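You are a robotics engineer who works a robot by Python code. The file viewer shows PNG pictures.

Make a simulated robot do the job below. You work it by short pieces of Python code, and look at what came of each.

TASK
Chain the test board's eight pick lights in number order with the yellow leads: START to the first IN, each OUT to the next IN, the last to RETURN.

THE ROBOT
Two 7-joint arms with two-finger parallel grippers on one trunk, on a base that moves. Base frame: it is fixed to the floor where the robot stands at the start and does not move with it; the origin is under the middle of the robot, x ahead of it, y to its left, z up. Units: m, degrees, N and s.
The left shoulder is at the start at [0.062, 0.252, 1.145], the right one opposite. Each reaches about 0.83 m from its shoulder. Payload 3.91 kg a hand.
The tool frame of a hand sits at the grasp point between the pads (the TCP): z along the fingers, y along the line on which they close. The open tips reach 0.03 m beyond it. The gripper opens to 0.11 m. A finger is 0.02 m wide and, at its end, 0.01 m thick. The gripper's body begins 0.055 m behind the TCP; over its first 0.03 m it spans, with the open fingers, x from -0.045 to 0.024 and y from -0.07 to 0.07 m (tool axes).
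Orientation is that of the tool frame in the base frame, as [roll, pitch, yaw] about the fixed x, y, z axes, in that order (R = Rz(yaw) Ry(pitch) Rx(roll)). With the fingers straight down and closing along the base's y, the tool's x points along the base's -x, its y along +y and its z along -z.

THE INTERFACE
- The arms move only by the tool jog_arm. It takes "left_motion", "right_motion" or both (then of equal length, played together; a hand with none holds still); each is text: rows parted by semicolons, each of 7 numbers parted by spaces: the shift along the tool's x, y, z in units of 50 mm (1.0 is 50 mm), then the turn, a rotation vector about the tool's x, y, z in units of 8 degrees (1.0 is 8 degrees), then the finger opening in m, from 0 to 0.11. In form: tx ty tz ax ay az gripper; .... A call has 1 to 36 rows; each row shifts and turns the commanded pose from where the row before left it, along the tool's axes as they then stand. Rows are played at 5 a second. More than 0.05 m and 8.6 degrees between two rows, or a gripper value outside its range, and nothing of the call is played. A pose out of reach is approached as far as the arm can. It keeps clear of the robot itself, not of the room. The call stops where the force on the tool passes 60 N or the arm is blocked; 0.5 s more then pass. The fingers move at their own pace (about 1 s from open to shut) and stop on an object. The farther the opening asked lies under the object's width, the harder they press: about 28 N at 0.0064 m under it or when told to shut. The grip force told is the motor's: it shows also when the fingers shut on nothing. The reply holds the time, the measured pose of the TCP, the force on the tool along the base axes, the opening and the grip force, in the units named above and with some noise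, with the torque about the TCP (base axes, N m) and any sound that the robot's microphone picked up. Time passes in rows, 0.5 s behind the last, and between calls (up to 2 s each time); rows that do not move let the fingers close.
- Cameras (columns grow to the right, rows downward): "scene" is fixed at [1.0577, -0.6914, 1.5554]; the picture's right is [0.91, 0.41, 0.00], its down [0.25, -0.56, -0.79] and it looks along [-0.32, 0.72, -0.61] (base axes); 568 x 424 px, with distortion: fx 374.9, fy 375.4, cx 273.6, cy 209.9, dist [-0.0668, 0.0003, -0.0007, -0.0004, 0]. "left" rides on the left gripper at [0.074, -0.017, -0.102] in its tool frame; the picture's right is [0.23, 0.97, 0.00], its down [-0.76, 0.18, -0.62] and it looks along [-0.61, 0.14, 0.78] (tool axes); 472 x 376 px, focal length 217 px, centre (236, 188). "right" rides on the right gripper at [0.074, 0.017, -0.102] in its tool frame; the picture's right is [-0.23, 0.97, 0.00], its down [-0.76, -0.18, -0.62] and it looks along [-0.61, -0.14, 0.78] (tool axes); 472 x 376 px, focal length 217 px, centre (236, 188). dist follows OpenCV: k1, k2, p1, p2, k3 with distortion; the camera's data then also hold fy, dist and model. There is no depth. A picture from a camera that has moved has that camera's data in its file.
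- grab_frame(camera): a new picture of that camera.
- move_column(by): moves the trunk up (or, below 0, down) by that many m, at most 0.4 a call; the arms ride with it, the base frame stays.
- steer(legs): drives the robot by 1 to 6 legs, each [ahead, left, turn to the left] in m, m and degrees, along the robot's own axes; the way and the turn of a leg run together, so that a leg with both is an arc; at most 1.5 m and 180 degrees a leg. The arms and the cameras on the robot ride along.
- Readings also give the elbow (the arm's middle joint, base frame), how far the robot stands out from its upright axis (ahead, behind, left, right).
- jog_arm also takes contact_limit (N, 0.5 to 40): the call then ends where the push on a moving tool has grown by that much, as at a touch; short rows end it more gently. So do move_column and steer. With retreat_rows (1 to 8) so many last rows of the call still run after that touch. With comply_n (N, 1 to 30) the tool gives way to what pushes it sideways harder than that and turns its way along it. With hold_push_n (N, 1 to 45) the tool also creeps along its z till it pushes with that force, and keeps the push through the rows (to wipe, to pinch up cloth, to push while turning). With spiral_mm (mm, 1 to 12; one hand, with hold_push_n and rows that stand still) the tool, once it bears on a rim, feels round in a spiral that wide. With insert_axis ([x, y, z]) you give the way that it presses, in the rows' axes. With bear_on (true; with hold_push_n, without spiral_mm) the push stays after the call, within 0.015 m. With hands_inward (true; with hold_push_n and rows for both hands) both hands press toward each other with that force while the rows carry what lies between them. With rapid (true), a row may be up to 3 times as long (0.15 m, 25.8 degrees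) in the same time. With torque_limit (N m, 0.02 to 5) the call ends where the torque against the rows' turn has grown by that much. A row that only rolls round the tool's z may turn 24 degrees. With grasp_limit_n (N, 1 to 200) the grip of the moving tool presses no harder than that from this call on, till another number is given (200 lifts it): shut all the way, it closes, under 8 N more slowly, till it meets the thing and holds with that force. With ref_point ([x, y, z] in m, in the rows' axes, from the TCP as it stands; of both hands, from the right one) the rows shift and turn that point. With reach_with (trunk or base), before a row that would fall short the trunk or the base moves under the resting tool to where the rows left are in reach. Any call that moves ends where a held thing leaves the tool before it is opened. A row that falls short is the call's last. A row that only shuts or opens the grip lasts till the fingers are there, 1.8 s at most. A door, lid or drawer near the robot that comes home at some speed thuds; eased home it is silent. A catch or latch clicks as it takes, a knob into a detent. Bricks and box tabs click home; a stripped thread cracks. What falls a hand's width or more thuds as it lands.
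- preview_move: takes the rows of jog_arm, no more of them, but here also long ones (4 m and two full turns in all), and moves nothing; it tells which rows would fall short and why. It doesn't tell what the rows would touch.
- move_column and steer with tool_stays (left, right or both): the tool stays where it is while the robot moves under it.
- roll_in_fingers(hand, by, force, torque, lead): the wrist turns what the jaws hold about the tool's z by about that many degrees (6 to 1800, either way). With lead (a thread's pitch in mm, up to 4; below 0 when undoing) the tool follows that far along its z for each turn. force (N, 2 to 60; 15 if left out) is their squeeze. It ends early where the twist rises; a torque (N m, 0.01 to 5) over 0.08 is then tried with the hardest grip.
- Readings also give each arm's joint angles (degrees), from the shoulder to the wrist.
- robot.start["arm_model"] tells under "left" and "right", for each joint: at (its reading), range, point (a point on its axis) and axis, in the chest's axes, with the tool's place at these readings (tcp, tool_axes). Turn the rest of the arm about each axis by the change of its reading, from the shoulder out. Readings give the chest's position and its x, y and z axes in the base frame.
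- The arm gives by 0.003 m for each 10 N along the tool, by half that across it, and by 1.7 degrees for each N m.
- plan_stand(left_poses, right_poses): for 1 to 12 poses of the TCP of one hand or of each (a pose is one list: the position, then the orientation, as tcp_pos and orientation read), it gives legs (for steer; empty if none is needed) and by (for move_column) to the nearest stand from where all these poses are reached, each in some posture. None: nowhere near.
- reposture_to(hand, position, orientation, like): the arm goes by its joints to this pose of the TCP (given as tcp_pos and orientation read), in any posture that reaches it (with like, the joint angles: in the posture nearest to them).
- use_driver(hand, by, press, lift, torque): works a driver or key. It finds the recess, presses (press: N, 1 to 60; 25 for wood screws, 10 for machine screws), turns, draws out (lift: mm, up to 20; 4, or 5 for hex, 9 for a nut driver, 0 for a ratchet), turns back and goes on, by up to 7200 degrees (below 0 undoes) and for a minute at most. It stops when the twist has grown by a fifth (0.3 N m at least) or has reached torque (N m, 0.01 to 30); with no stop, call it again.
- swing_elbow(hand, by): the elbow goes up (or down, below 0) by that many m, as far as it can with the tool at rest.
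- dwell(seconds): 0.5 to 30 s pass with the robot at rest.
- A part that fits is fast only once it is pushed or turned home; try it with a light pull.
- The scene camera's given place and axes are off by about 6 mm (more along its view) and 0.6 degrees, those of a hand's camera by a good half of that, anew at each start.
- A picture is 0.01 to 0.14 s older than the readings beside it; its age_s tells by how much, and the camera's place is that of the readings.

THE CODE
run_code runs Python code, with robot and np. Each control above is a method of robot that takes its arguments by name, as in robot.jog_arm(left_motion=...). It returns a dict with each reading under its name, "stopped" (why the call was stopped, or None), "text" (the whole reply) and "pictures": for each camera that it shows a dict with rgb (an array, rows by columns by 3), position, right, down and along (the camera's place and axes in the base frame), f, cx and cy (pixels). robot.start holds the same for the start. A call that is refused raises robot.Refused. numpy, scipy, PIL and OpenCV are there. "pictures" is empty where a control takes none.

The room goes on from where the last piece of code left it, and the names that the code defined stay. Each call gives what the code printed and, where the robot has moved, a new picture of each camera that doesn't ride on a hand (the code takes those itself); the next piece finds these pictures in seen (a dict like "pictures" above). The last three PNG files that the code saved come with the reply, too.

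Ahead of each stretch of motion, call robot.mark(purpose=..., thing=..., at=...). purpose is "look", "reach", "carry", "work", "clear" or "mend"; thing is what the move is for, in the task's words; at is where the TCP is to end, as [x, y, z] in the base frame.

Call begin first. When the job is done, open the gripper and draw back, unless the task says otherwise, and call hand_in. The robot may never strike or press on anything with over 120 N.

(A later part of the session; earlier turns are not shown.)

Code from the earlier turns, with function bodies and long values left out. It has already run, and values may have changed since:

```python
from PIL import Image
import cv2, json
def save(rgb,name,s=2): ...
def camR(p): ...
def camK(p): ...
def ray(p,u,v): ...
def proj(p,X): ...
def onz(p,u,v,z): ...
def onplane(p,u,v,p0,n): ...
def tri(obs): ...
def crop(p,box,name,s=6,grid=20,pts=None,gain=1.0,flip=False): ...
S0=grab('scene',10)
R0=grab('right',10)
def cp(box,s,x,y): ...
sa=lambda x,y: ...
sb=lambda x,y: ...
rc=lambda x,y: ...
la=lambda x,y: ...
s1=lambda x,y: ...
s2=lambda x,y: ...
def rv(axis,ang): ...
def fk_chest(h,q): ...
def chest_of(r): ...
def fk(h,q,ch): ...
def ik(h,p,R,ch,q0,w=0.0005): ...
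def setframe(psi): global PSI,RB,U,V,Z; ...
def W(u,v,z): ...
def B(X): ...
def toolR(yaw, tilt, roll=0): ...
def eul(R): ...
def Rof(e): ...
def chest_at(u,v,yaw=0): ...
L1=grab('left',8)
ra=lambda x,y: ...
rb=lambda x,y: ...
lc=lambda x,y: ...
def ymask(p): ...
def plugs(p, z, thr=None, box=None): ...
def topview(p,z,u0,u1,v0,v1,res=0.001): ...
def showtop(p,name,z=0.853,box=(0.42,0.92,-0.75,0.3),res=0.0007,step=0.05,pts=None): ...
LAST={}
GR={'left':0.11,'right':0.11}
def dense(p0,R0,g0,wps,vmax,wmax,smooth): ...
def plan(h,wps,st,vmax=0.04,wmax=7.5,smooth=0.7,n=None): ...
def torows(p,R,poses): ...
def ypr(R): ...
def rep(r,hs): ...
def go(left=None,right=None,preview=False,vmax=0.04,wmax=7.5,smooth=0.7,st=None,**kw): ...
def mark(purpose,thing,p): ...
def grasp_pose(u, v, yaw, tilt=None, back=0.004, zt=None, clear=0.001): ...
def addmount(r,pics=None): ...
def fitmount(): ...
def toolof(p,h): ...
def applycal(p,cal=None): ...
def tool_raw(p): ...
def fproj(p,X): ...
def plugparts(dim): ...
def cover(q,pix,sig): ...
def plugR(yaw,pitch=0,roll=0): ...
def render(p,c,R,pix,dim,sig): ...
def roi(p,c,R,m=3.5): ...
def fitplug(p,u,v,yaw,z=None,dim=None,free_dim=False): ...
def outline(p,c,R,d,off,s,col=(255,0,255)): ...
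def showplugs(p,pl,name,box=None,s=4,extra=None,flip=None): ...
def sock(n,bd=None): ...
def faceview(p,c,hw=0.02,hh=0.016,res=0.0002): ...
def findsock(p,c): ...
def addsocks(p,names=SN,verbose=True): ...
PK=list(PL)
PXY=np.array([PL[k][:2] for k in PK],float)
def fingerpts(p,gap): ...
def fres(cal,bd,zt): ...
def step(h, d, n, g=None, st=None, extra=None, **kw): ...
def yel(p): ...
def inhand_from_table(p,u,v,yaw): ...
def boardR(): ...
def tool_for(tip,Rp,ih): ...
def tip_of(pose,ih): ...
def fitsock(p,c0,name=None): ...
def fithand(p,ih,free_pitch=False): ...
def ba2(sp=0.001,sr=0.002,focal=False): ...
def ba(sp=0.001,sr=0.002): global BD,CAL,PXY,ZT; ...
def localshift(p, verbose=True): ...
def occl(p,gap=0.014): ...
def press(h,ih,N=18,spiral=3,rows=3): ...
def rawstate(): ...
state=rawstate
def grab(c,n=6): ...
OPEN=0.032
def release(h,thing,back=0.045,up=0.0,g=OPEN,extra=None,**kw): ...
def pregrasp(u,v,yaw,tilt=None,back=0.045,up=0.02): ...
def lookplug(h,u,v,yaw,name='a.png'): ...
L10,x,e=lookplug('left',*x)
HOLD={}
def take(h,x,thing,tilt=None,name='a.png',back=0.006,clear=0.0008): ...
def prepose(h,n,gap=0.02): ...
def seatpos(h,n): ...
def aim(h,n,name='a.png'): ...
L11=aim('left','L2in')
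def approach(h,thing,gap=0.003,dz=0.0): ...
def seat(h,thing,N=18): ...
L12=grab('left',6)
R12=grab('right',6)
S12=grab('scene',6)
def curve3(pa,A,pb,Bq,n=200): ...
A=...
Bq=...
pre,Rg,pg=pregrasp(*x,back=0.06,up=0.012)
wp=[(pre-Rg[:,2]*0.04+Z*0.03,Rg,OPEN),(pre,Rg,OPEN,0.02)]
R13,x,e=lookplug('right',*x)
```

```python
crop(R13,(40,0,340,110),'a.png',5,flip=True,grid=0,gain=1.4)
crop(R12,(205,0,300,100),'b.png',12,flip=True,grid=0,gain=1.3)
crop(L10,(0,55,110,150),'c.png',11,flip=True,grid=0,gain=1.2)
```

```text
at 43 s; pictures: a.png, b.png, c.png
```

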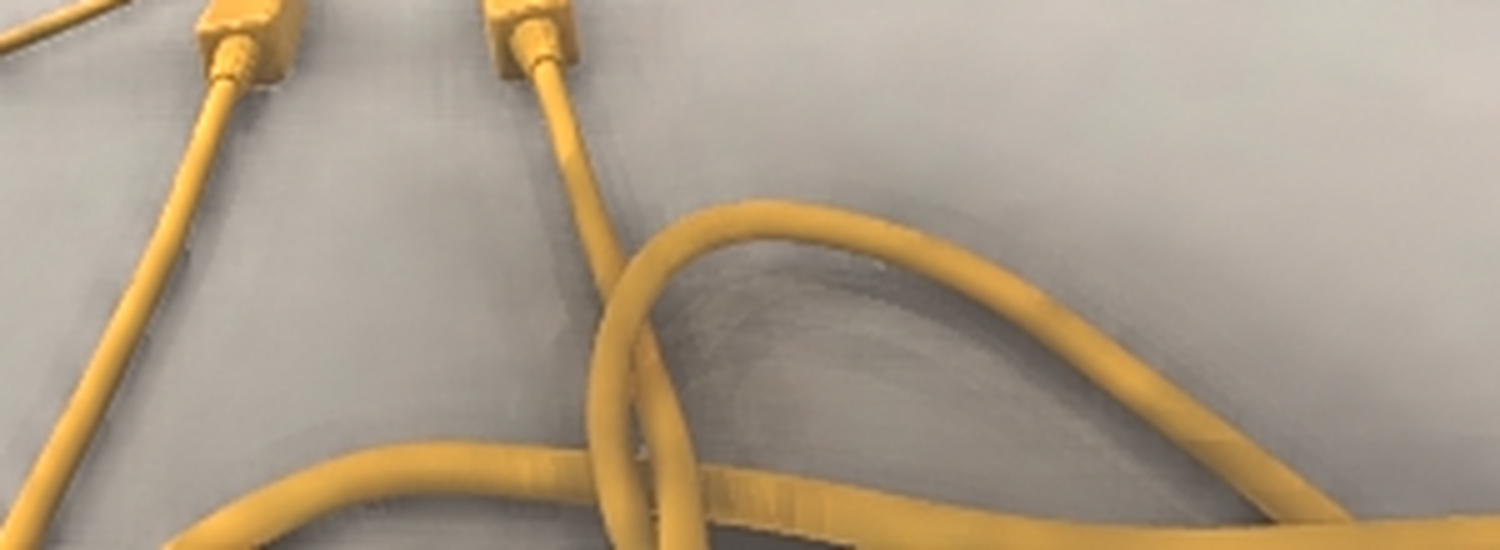

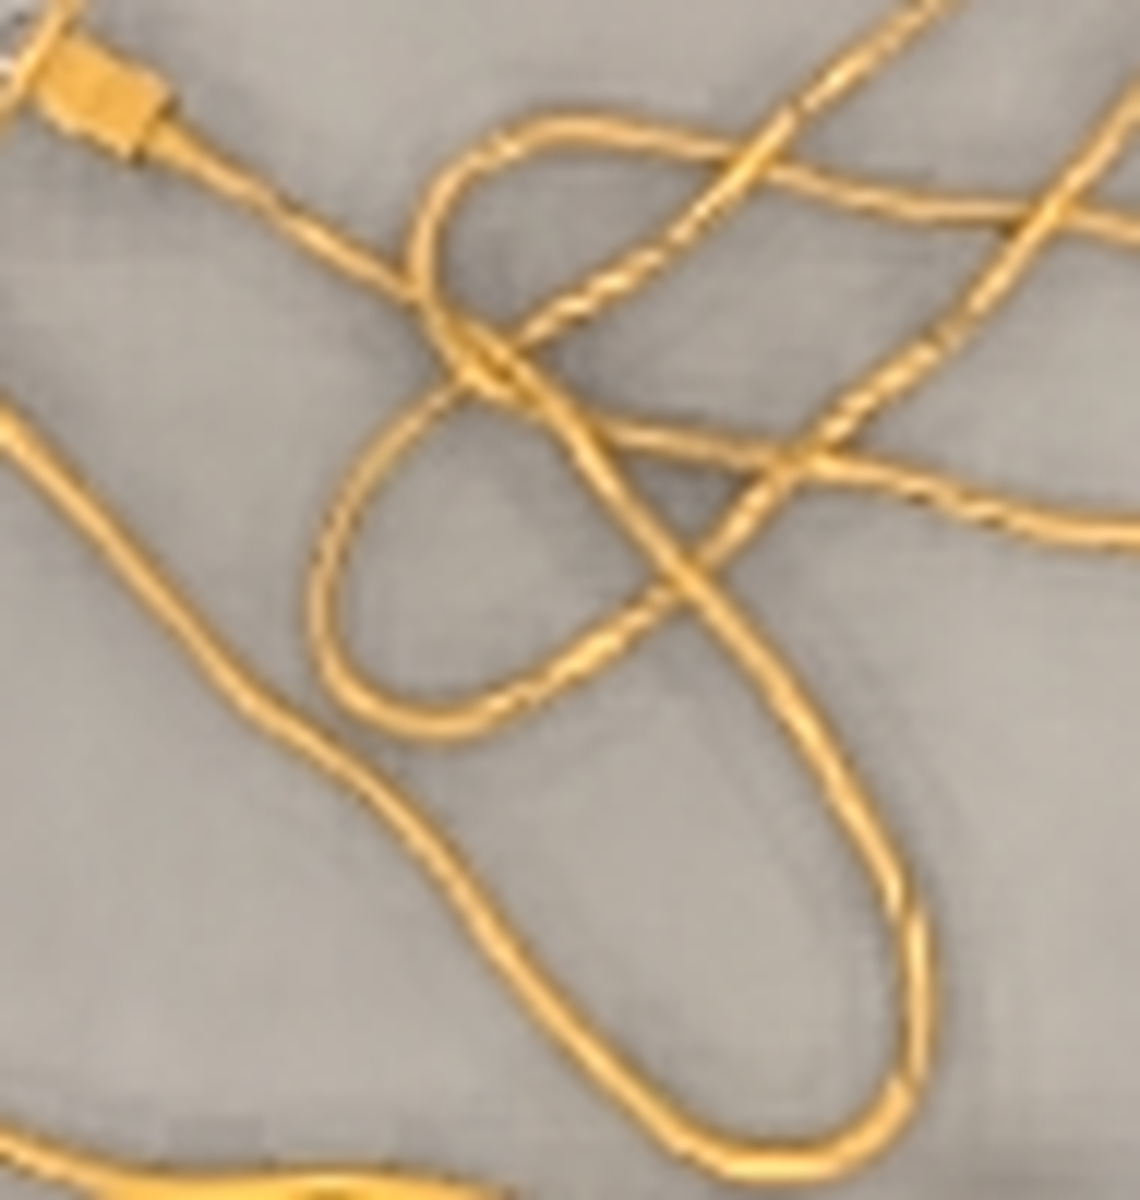

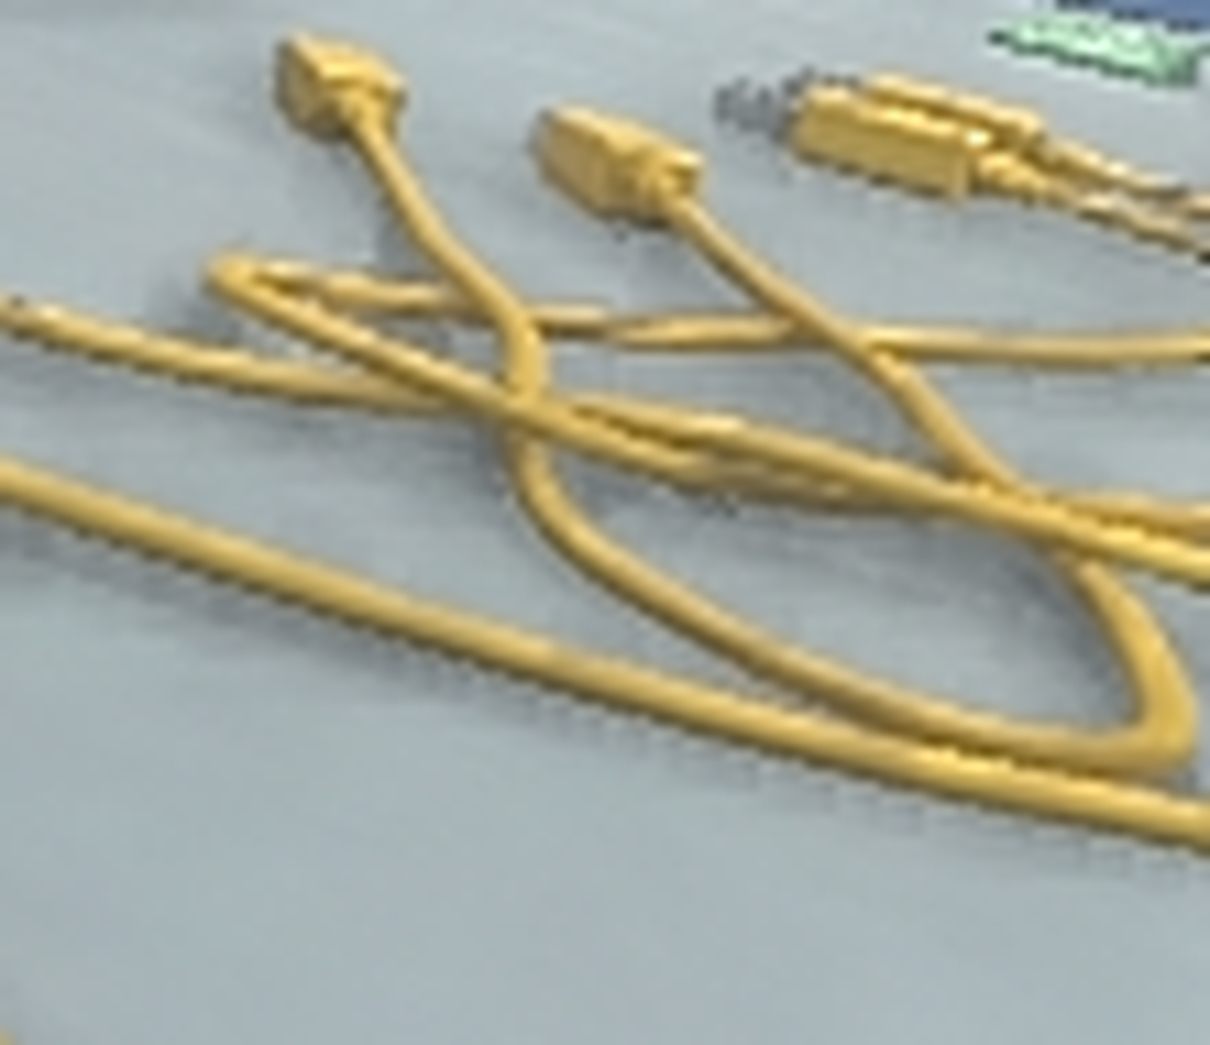

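```python
def around(p,X,hw,s,gain=1.2):
    q=fproj(p,X)[0];x0,y0=int(q[0]-hw),int(q[1]-hw);H,Wd=p['rgb'].shape[:2];x0=max(0,min(x0,Wd-2*hw));y0=max(0,min(y0,H-2*hw))
    a=np.asarray(p['rgb'])[y0:y0+2*hw,x0:x0+2*hw];g=a[...,0]*0.6+a[...,1]*0.4
    im=Image.fromarray(np.clip((a-40)*gain*1.25,0,255).astype(np.uint8)).resize((s,s),Image.BICUBIC)
    return im if p['cam']=='scene' else im.rotate(180)
X=W(0.695,-0.33,0.847)
ims=[around(S0,X,22,640),around(R12,X,26,640),around(R0,X,20,640),around(L1,X,26,640)]
o=Image.new('RGB',(1280,1280))
for i,im in enumerate(ims):o.paste(im,(640*(i%2),640*(i//2)))
o.save('a.png')
```

```text
at 43 s; pictures: a.png
```

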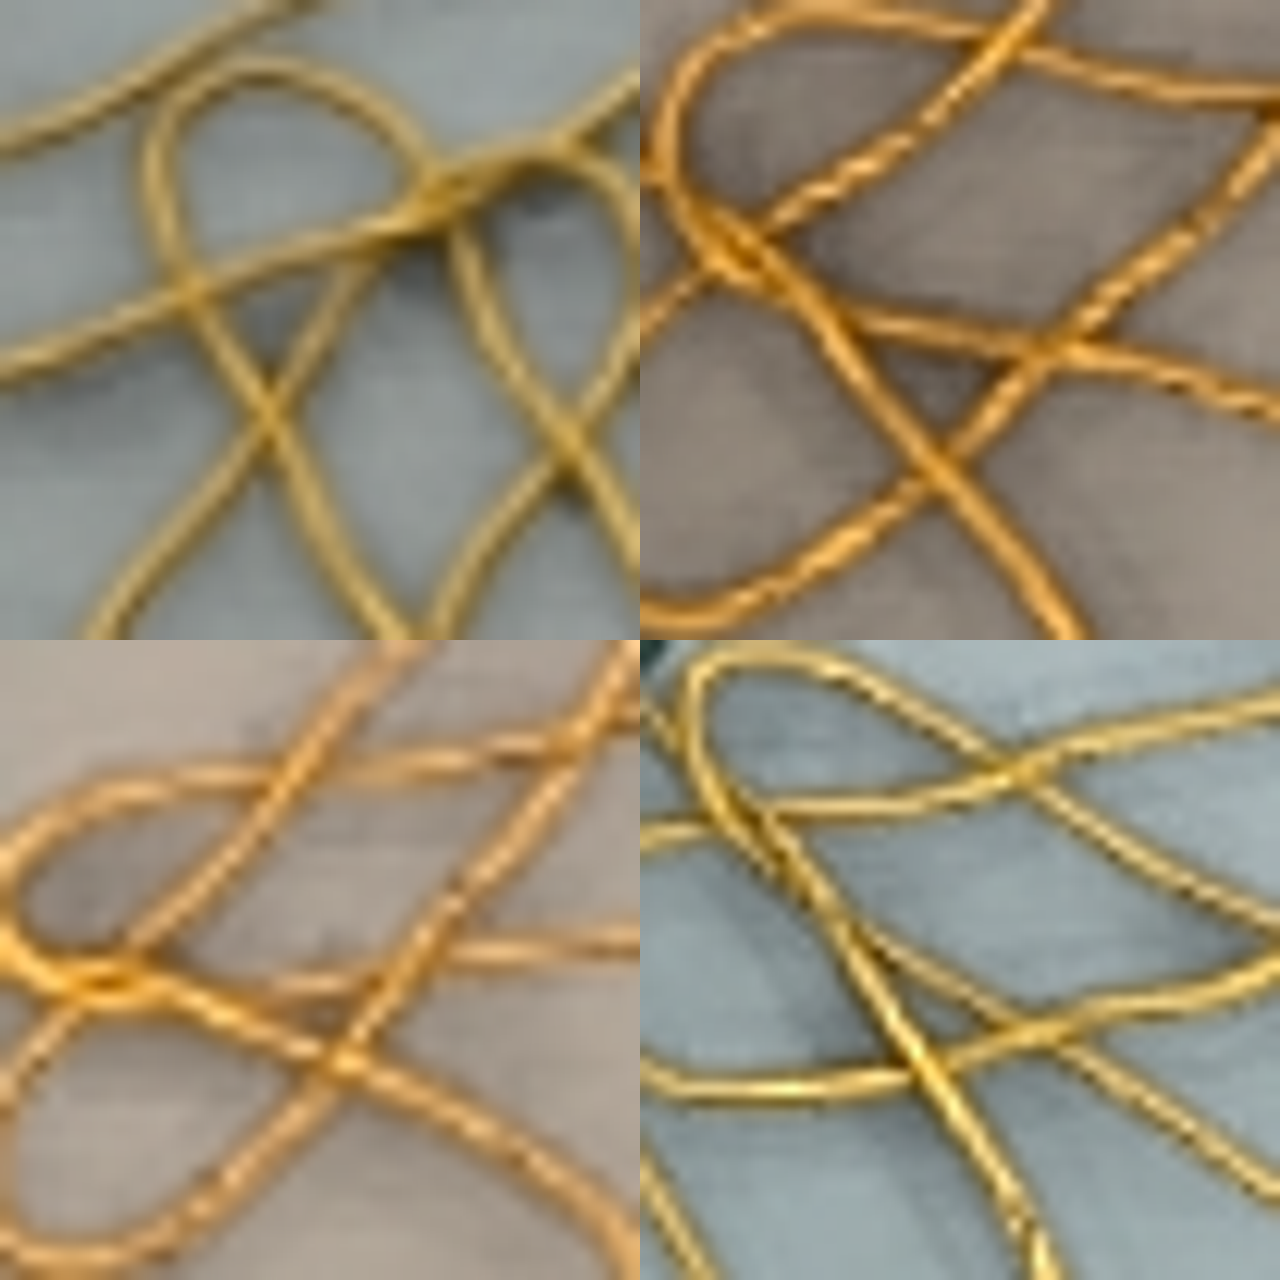

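```python
x,e=fitplug(R13,*PXY[PK.index('E1')],40);print(x,e,PXY[PK.index('E1')])
def take(h,x,thing,tilt=None,name='a.png',back=0.0055,clear=0.0005,via=None,low=False):
    pg,Rg=grasp_pose(*x[:3],tilt,back=back,clear=clear);st=state();p,R=st[h]
    mark('reach',thing,pg)
    last=pg-Rg[:,2]*0.02+Z*0.003 if low else pg+Z*0.018-Rg[:,2]*0.004
    poses=plan(h,(via or [])+[(last,Rg,GR[h],0.025),(pg,Rg,GR[h],0.012)],st,smooth=0.5)
    poses+=[(pg,Rg,GR[h]),(pg,Rg,0.0)]
    r=robot.jog_arm(**{h+'_motion':'; '.join(torows(p,R,poses))});GR[h]=0.0;LAST['r']=r;rep(r,[h])
    pic=grab(h,6);ih=inhand_from_table(pic,*x[:3])
    pt,Rt=tool_raw(pic);dd=(Rt@ih[1])[:,0]
    print('ahead of tip corner mm',round(1000*(Rt@(ih[0]-[0.01,0,0.03]))@dd,1),'corner z',B(pt+Rt@[0.01,0,0.03])[2].round(4))
    showplugs(pic,[(pt+Rt@ih[0],Rt@ih[1])],name,s=6)
    HOLD[h]=ih;HOLD[h+'pic']=pic;return ih
assert e<0.1
pre,Rg,pg=pregrasp(*x,back=0.05,up=0.003)
ih=take('right',x,'yellow lead, plug for IN of light 2',via=[(pre,Rg,OPEN,0.025)],low=True)
```

```text
[ 0.7515 -0.1779 41.3383] 0.071 [ 0.7516 -0.1784]
t 44.8 stopped None
  right [ 0.7382 -0.1902  0.87  ] [41.4 45.1 -0.1] F [ 0.3  0.2 -0.3] T [-0.01  0.01  0.01] gap 0.0142 27.8 q [100, 22, -96, 107, -146, 54, -120] elb [ 0.59 -0.58  1.05]
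  >> ["right joints allow a turn about the tool's z of: [340.0, -120.0]"]
plug in tool [ 0.0003 -0.0012  0.0319] yaw 39.04579215761368 41.4 0.181
ahead of tip corner mm 8.2 corner z 0.8409
at 45 s; pictures: scene, a.png
```

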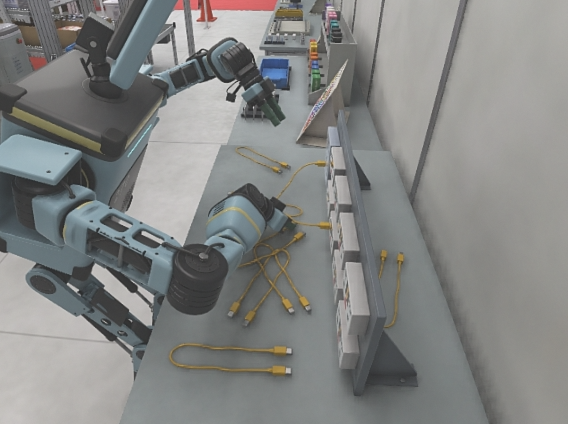

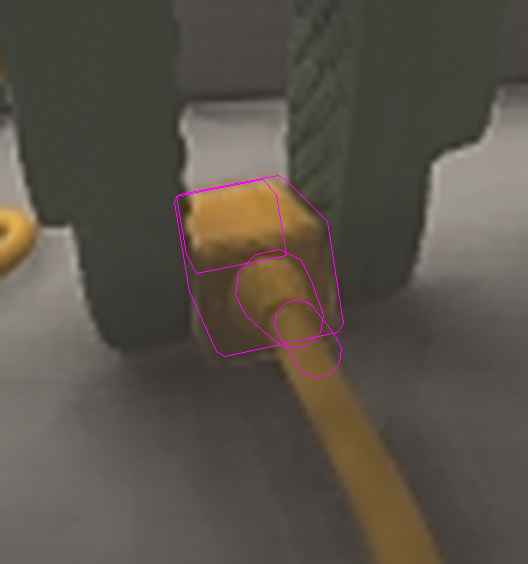

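```python
p=HOLD['rightpic'];a=cv2.GaussianBlur(p['rgb'],(0,0),0.4);y=(a[...,0]-a[...,2])/(a.sum(2)+30)
crop({'rgb':np.dstack([np.clip(y/0.2,0,1)*255]*3)},(200,100,280,180),'b.png',8,flip=True,grid=0)
print(y[120:160:3,222:262:3].round(2))
```

```text
[[0.06 0.03 0.04 0.04 0.04 0.03 0.03 0.03 0.03 0.03 0.03 0.03 0.03 0.03]
 [0.13 0.04 0.04 0.04 0.03 0.03 0.04 0.04 0.03 0.03 0.03 0.03 0.03 0.03]
 [0.19 0.06 0.04 0.04 0.04 0.04 0.04 0.04 0.03 0.03 0.03 0.03 0.03 0.03]
 [0.22 0.14 0.04 0.04 0.04 0.04 0.03 0.03 0.04 0.03 0.03 0.03 0.03 0.03]
 [0.24 0.2  0.07 0.04 0.04 0.04 0.04 0.04 0.04 0.04 0.04 0.04 0.03 0.03]
 [0.24 0.24 0.16 0.04 0.05 0.06 0.06 0.04 0.04 0.04 0.04 0.04 0.03 0.03]
 [0.2  0.24 0.21 0.13 0.11 0.11 0.11 0.06 0.04 0.04 0.04 0.04 0.03 0.03]
 [0.19 0.23 0.23 0.18 0.13 0.11 0.12 0.07 0.04 0.04 0.03 0.03 0.04 0.03]
 [0.17 0.22 0.22 0.22 0.17 0.14 0.12 0.07 0.04 0.03 0.04 0.03 0.03 0.03]
 [0.16 0.2  0.25 0.23 0.21 0.15 0.12 0.08 0.03 0.04 0.03 0.03 0.03 0.04]
 [0.15 0.2  0.25 0.26 0.23 0.17 0.13 0.1  0.03 0.03 0.03 0.03 0.03 0.04]
 [0.15 0.18 0.21 0.21 0.23 0.16 0.17 0.13 0.03 0.03 0.03 0.03 0.03 0.03]
 [0.13 0.19 0.22 0.22 0.25 0.23 0.25 0.16 0.04 0.03 0.03 0.03 0.03 0.03]
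 [0.13 0.24 0.25 0.27 0.28 0.27 0.27 0.23 0.07 0.03 0.03 0.03 0.03 0.03]]
at 45 s; pictures: b.png
```

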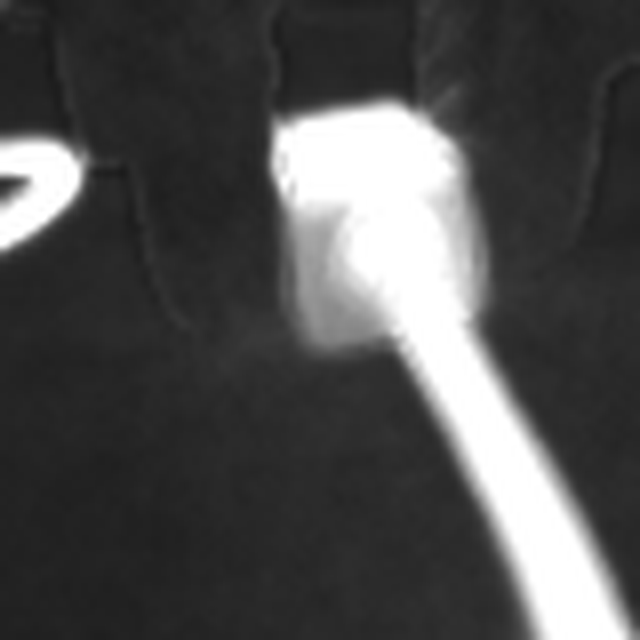

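```python
YT={'left':0.035,'right':0.075,'scene':0.07}
def yel(p):
    if 'Y4' not in p:
        a=cv2.GaussianBlur(np.asarray(p['rgb'],np.float32),(0,0),0.4);d=a[...,0]-a[...,2];y=d/(a.sum(2)+30)
        m=(y>YT[p['cam']]).astype(np.uint8)
        k=cv2.getStructuringElement(cv2.MORPH_ELLIPSE,(5,5))
        inn=cv2.erode(m,k).astype(np.float32);out=1-cv2.dilate(m,k).astype(np.float32)
        G=lambda x,s:cv2.GaussianBlur(x,(0,0),s)
        fg=(G(d*inn,1.2)+0.003*cv2.dilate(d,k))/(G(inn,1.2)+0.003);bg=G(d*out,2)/(G(out,2)+1e-6)
        al=np.clip((d-bg)/np.maximum(fg-bg,8),0,1);al[inn>0]=1;al[out>0]=0
        p['Y4']=al
    return p['Y4']
HOLD['right']=inhand_from_table(HOLD['rightpic'],*x)
pt,Rt=tool_raw(HOLD['rightpic']);ih=HOLD['right'];showplugs(HOLD['rightpic'],[(pt+Rt@ih[0],Rt@ih[1])],'c.png',s=5)
st=state();p0,Ra=st['right']
e1=W(0.675,-0.30,1.12)
mark('work','yellow lead, drawn out of the tangle',e1)
r=go(right=[(p0-Ra[:,2]*0.075,Ra,0.0,0.025),(e1,toolR(35,45),0.0,0.03)],st=st)
def views(a='a.png',b='b.png',hand='left',box=(150,100,420,400)):
    global SS,HH
    SS=grab('scene',5);HH=grab(hand,5)
    crop(SS,box,a,4,gain=1.2);crop(HH,(0,0,472,260),b,3,flip=True,grid=0,gain=1.1)
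views(hand='right')
```

```text
plug in tool [ 0.0021 -0.0007  0.0301] yaw 39.536652943199776 41.4 0.124
t 47.8 stopped None
  right [ 0.6732 -0.2991  1.1205] [35.2 45.   0.3] F [-0.4 -0.2  0.1] T [0.   0.01 0.  ] gap 0.0141 28.0 q [127, 42, -78, 131, -109, 74, -121] elb [ 0.54 -0.68  1.2 ]
  >> ["right joints allow a turn about the tool's z of: [310.0, -50.0]"]
at 48 s; pictures: scene, c.png, a.png, b.png
```

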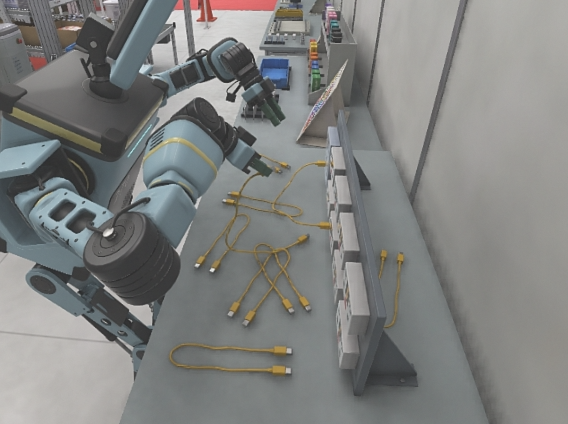

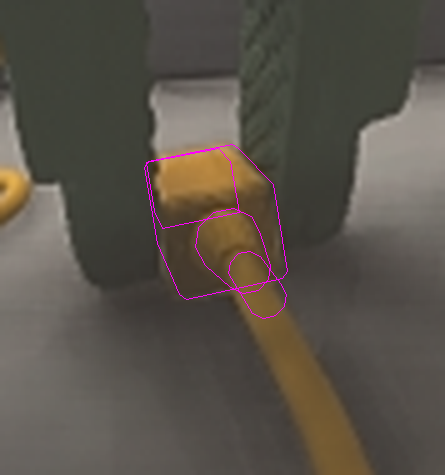

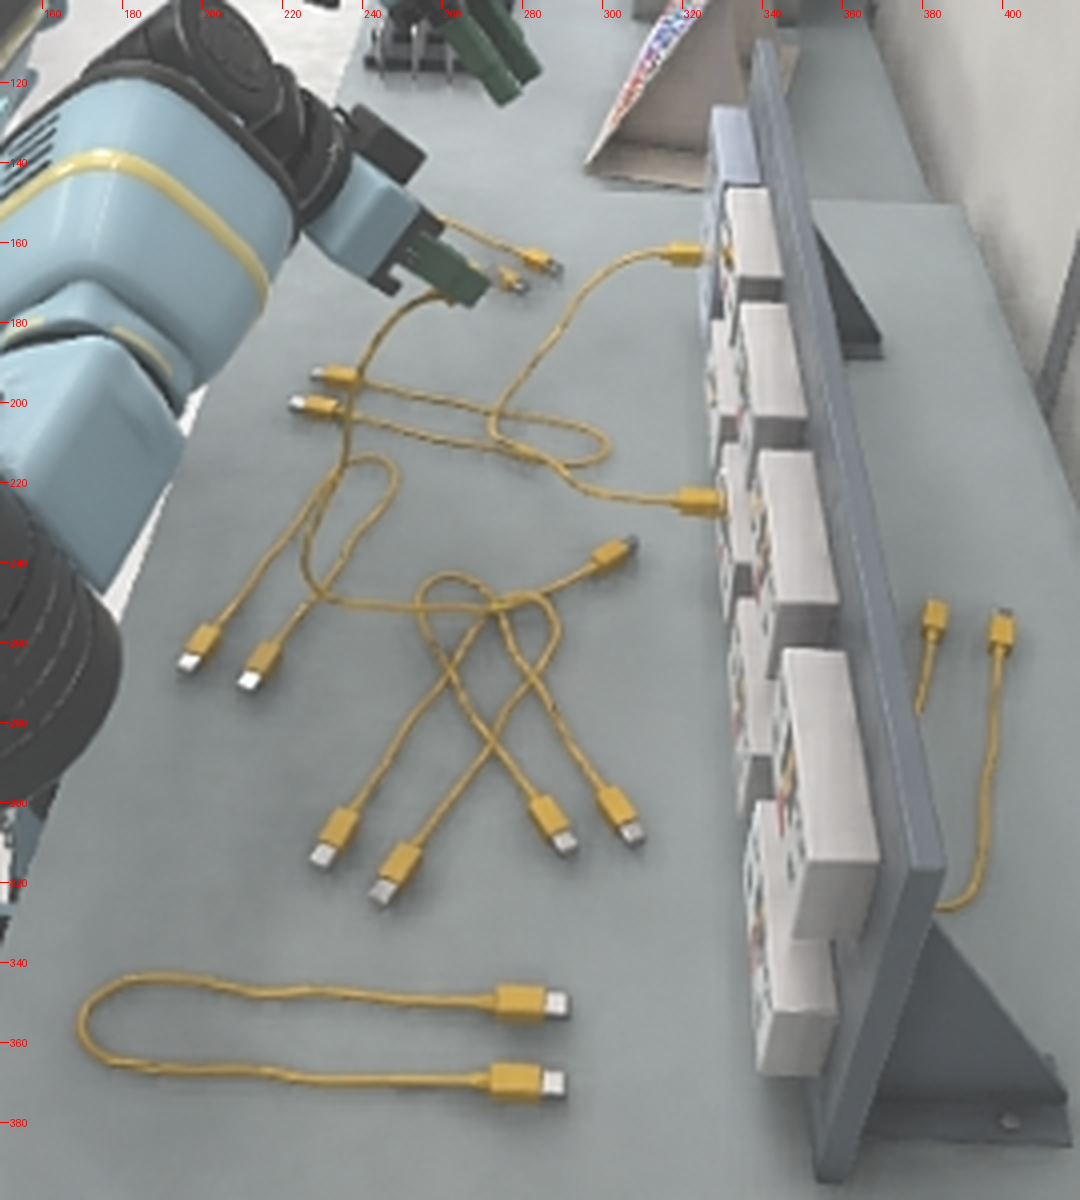

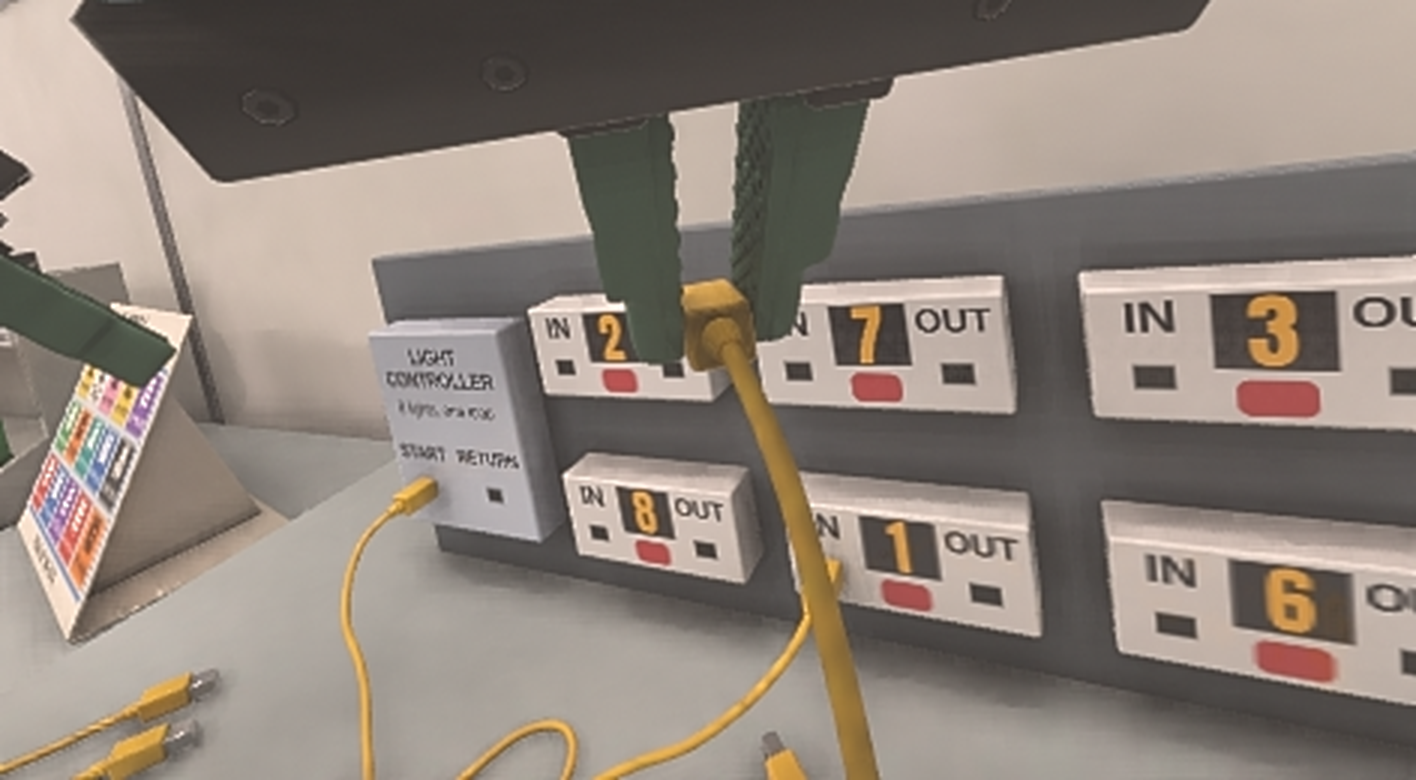

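```python
e1=W(0.625,-0.43,1.19)
go(right=[(e1,toolR(35,40),0.0,0.025)],preview=True)
mark('work','yellow lead, drawn out of the tangle',e1)
r=go(right=[(e1,toolR(35,40),0.0,0.02)])
views(hand='left')
```

```text
10 rows every row is in reach
t 50.3 stopped None
  right [ 0.6253 -0.4292  1.1914] [35.  40.2 -0.2] F [-0.   1.1 -0.8] T [-0.04  0.01  0.01] gap 0.0141 28.0 q [134, 64, -67, 134, -82, 81, -140] elb [ 0.44 -0.77  1.21]
  >> ["right joints allow a turn about the tool's z of: [310.0, -30.0]"]
at 51 s; pictures: scene, a.png, b.png
```

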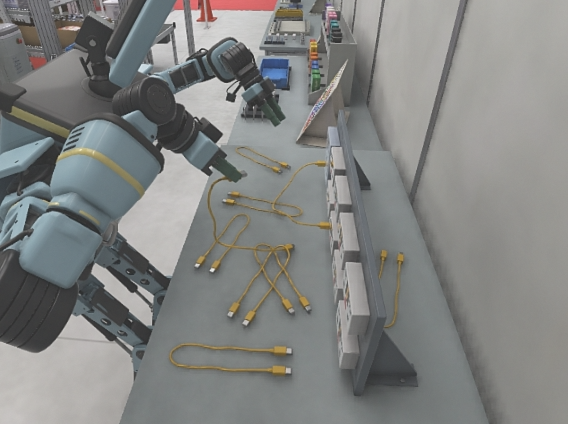

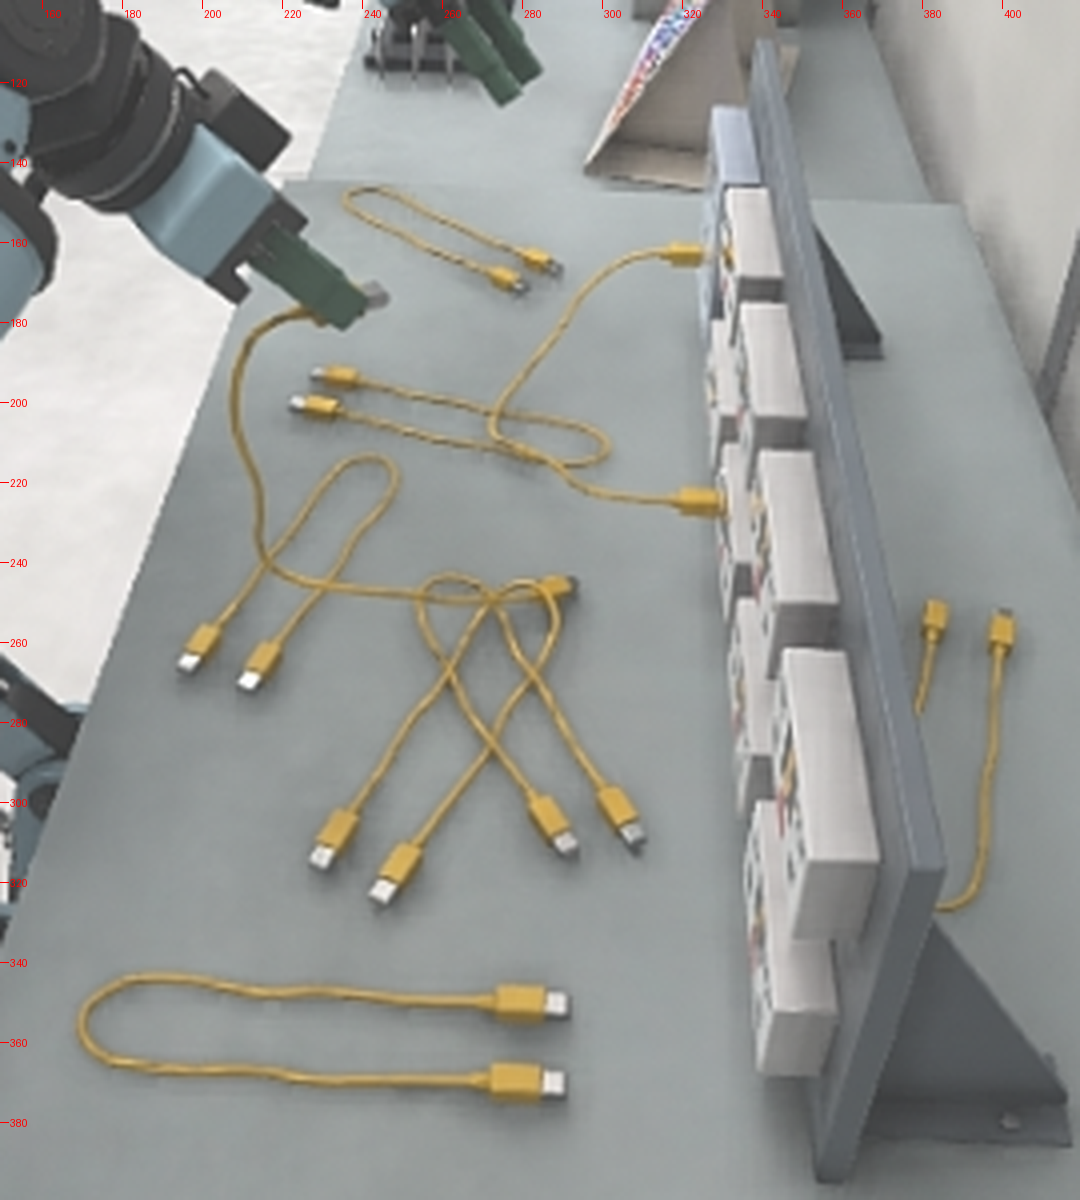

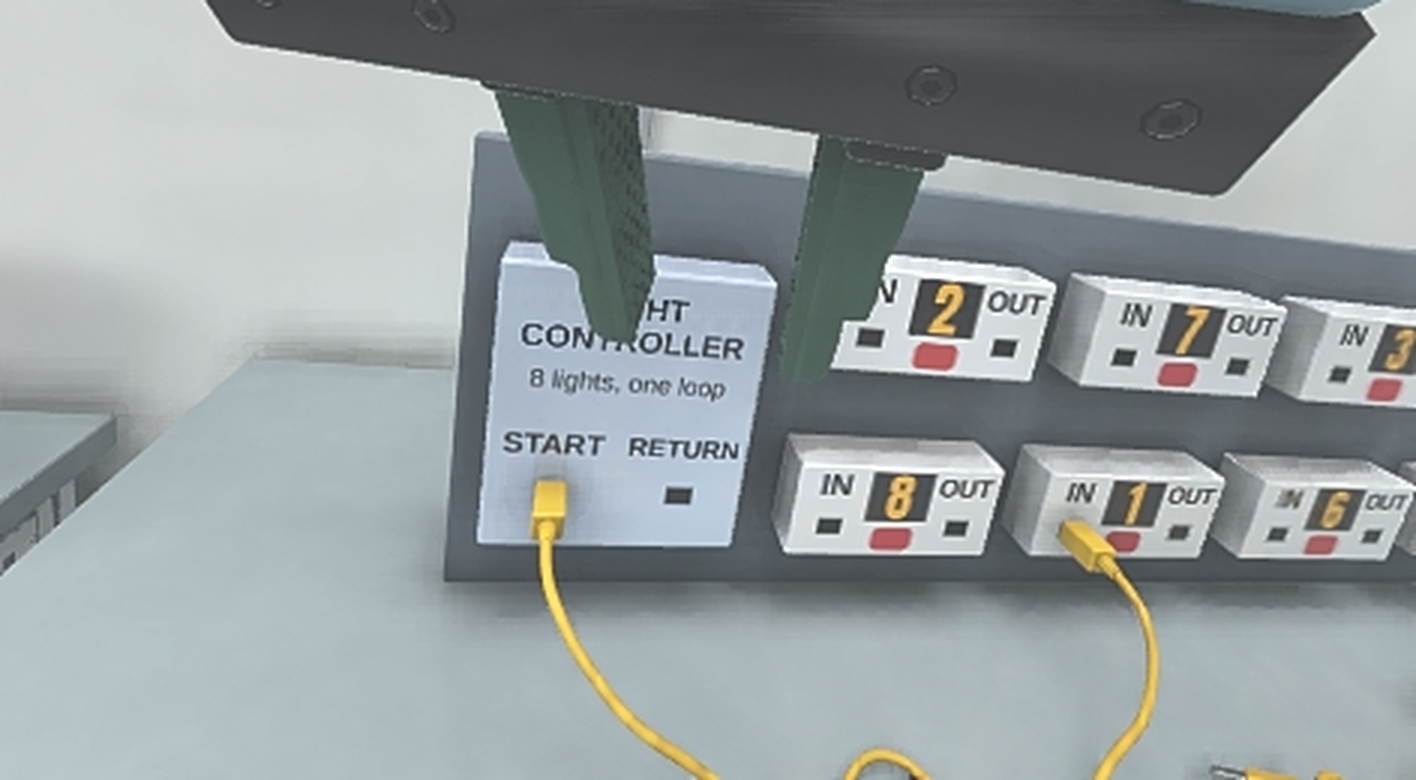

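```python
e1=W(0.615,-0.43,1.29)
mark('work','yellow lead, drawn out of the tangle',e1)
r=go(right=[(e1,toolR(30,40),0.0,0.015)])
SS=grab('scene',6);crop(SS,(170,120,350,340),'a.png',6,gain=1.2)
```

```text
t 53.1 stopped None
  right [ 0.6139 -0.427   1.2894] [30.1 40.   0.1] F [-0.7 -0.3  0.3] T [ 0.01 -0.   -0.02] gap 0.0138 28.1 q [147, 55, -64, 120, -74, 93, -136] elb [ 0.46 -0.74  1.26]
  >> ["right joints allow a turn about the tool's z of: [310.0, -40.0]"]
at 53 s; pictures: scene, a.png
```

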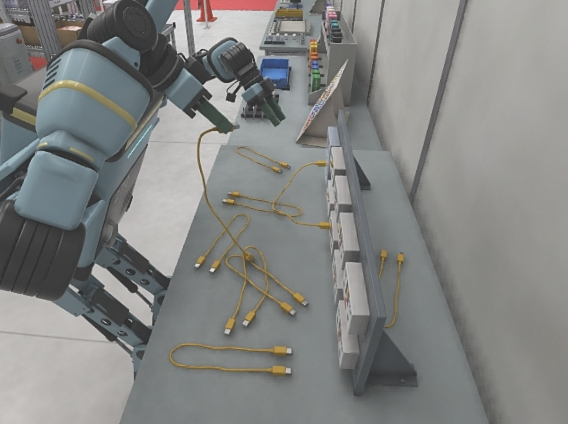

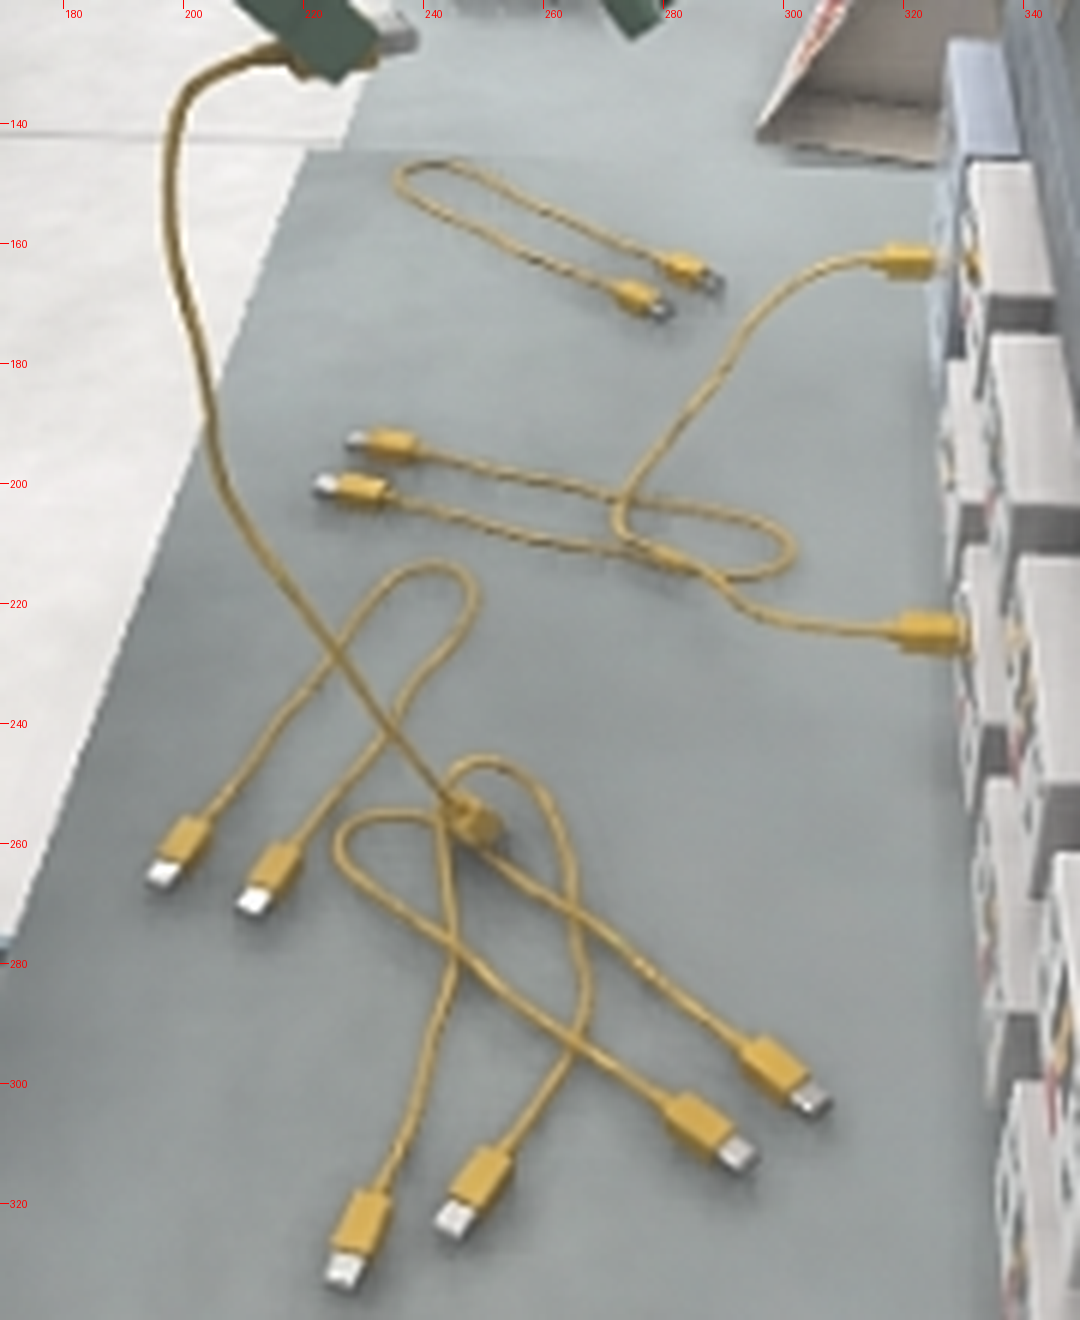

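```python
e1=W(0.645,-0.25,1.325)
mark('carry','yellow lead, plug to IN of light 2',seatpos('right','U1in'))
r=go(right=[(W(0.615,-0.425,1.345),toolR(28,40),0.0,0.02),(e1,toolR(10,42),0.0,0.025)],left=[(W(0.69,0.17,1.08),toolR(-35,35),OPEN,0.02)])
SS=grab('scene',6);crop(SS,(170,60,350,340),'a.png',5,gain=1.2);HH=grab('left',5);crop(HH,(0,0,472,260),'b.png',3,flip=True,grid=0)
```

```text
t 55.7 stopped None
  left [0.6907 0.1304 1.0862] [-30.8  36.1   0.2] F [ 0.3 -1.1  0.1] T [ 0.    0.   -0.01] gap 0.032 0.1 q [108, 83, -62, 121, 94, -71, 9] elb [0.35 0.35 1.15]
  right [ 0.6323 -0.3326  1.3354] [18.1 41.   0.1] F [-0.4  0.7  0.2] T [ 0.03 -0.02  0.05] gap 0.0138 27.7 q [156, 34, -70, 109, -81, 97, -118] elb [ 0.5  -0.65  1.33]
  >> ["right hand out of reach, approached as far as the arm can: row 9 (row 9: the arm would meet the robot's body; short by 0.004 m and 0.0 degrees)", "left joints allow a turn about the tool's z of: [180.0, -160.0]", "right joints allow a turn about the tool's z of: [0.0, -50.0]"]
at 60 s; pictures: scene, a.png, b.png
```

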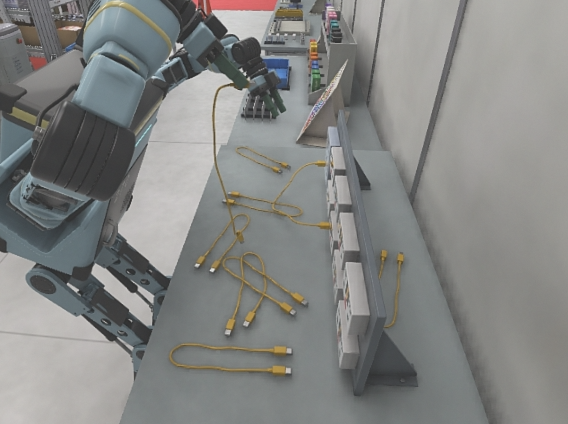

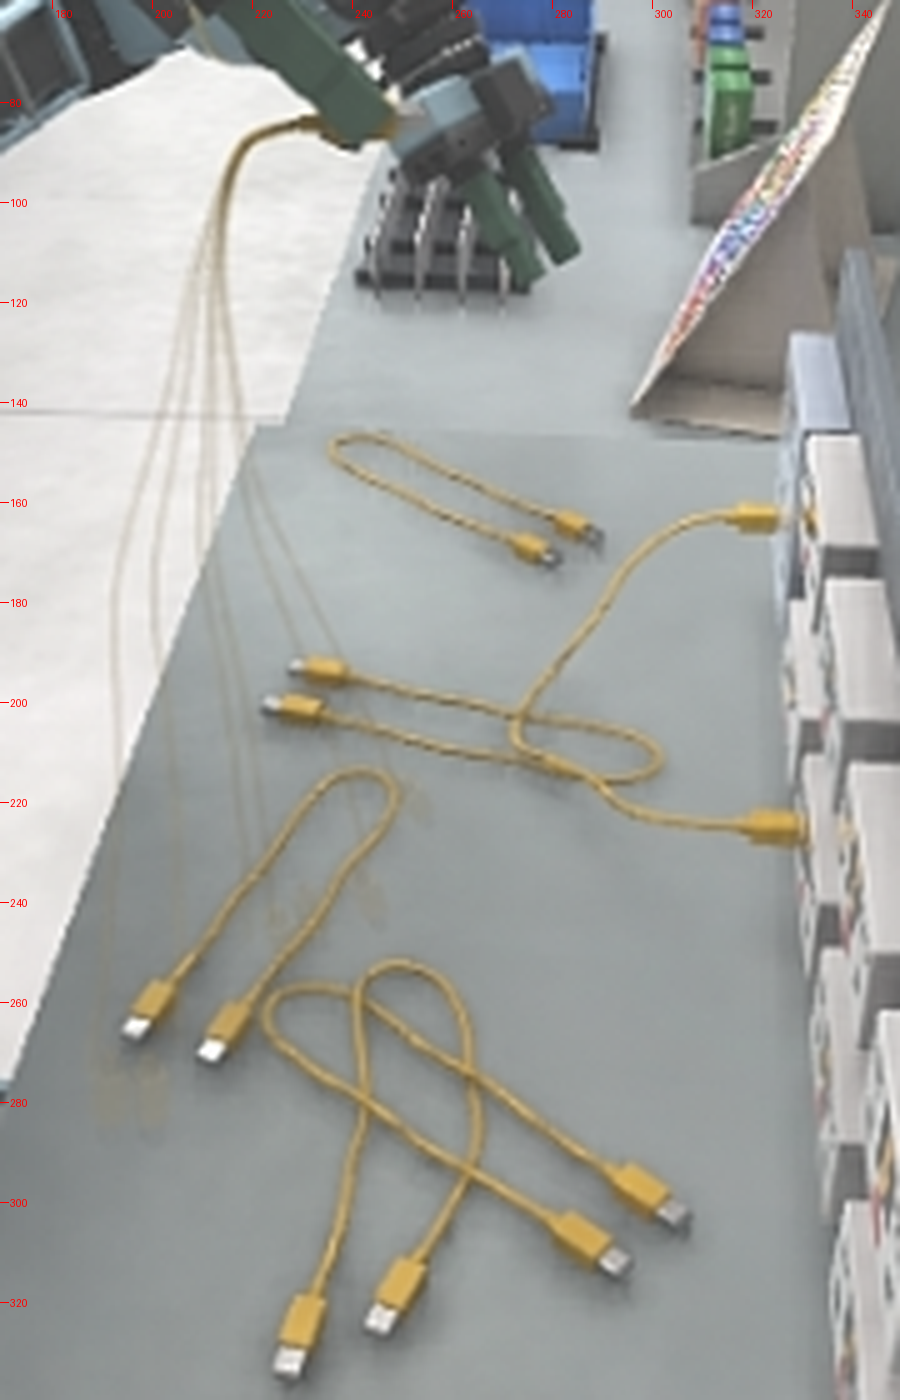

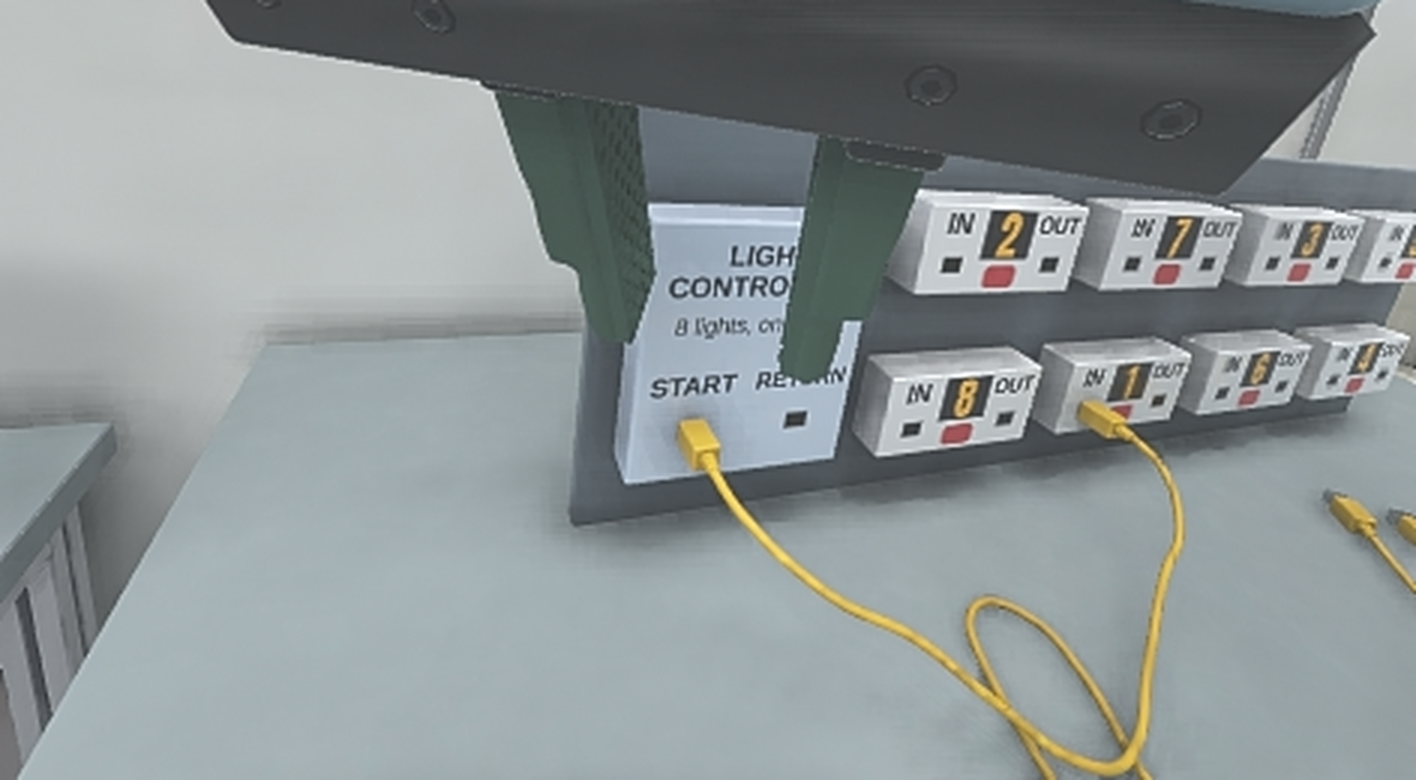

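```python
fr=[grab('scene',1) for i in range(6)]
o=Image.new('RGB',(6*270,750))
for i,p in enumerate(fr):o.paste(Image.fromarray(p['rgb'][60:310,180:270].astype(np.uint8)).resize((270,750),Image.BICUBIC),(270*i,0))
o.save('a.png')
```

```text
at 63 s; pictures: a.png
```

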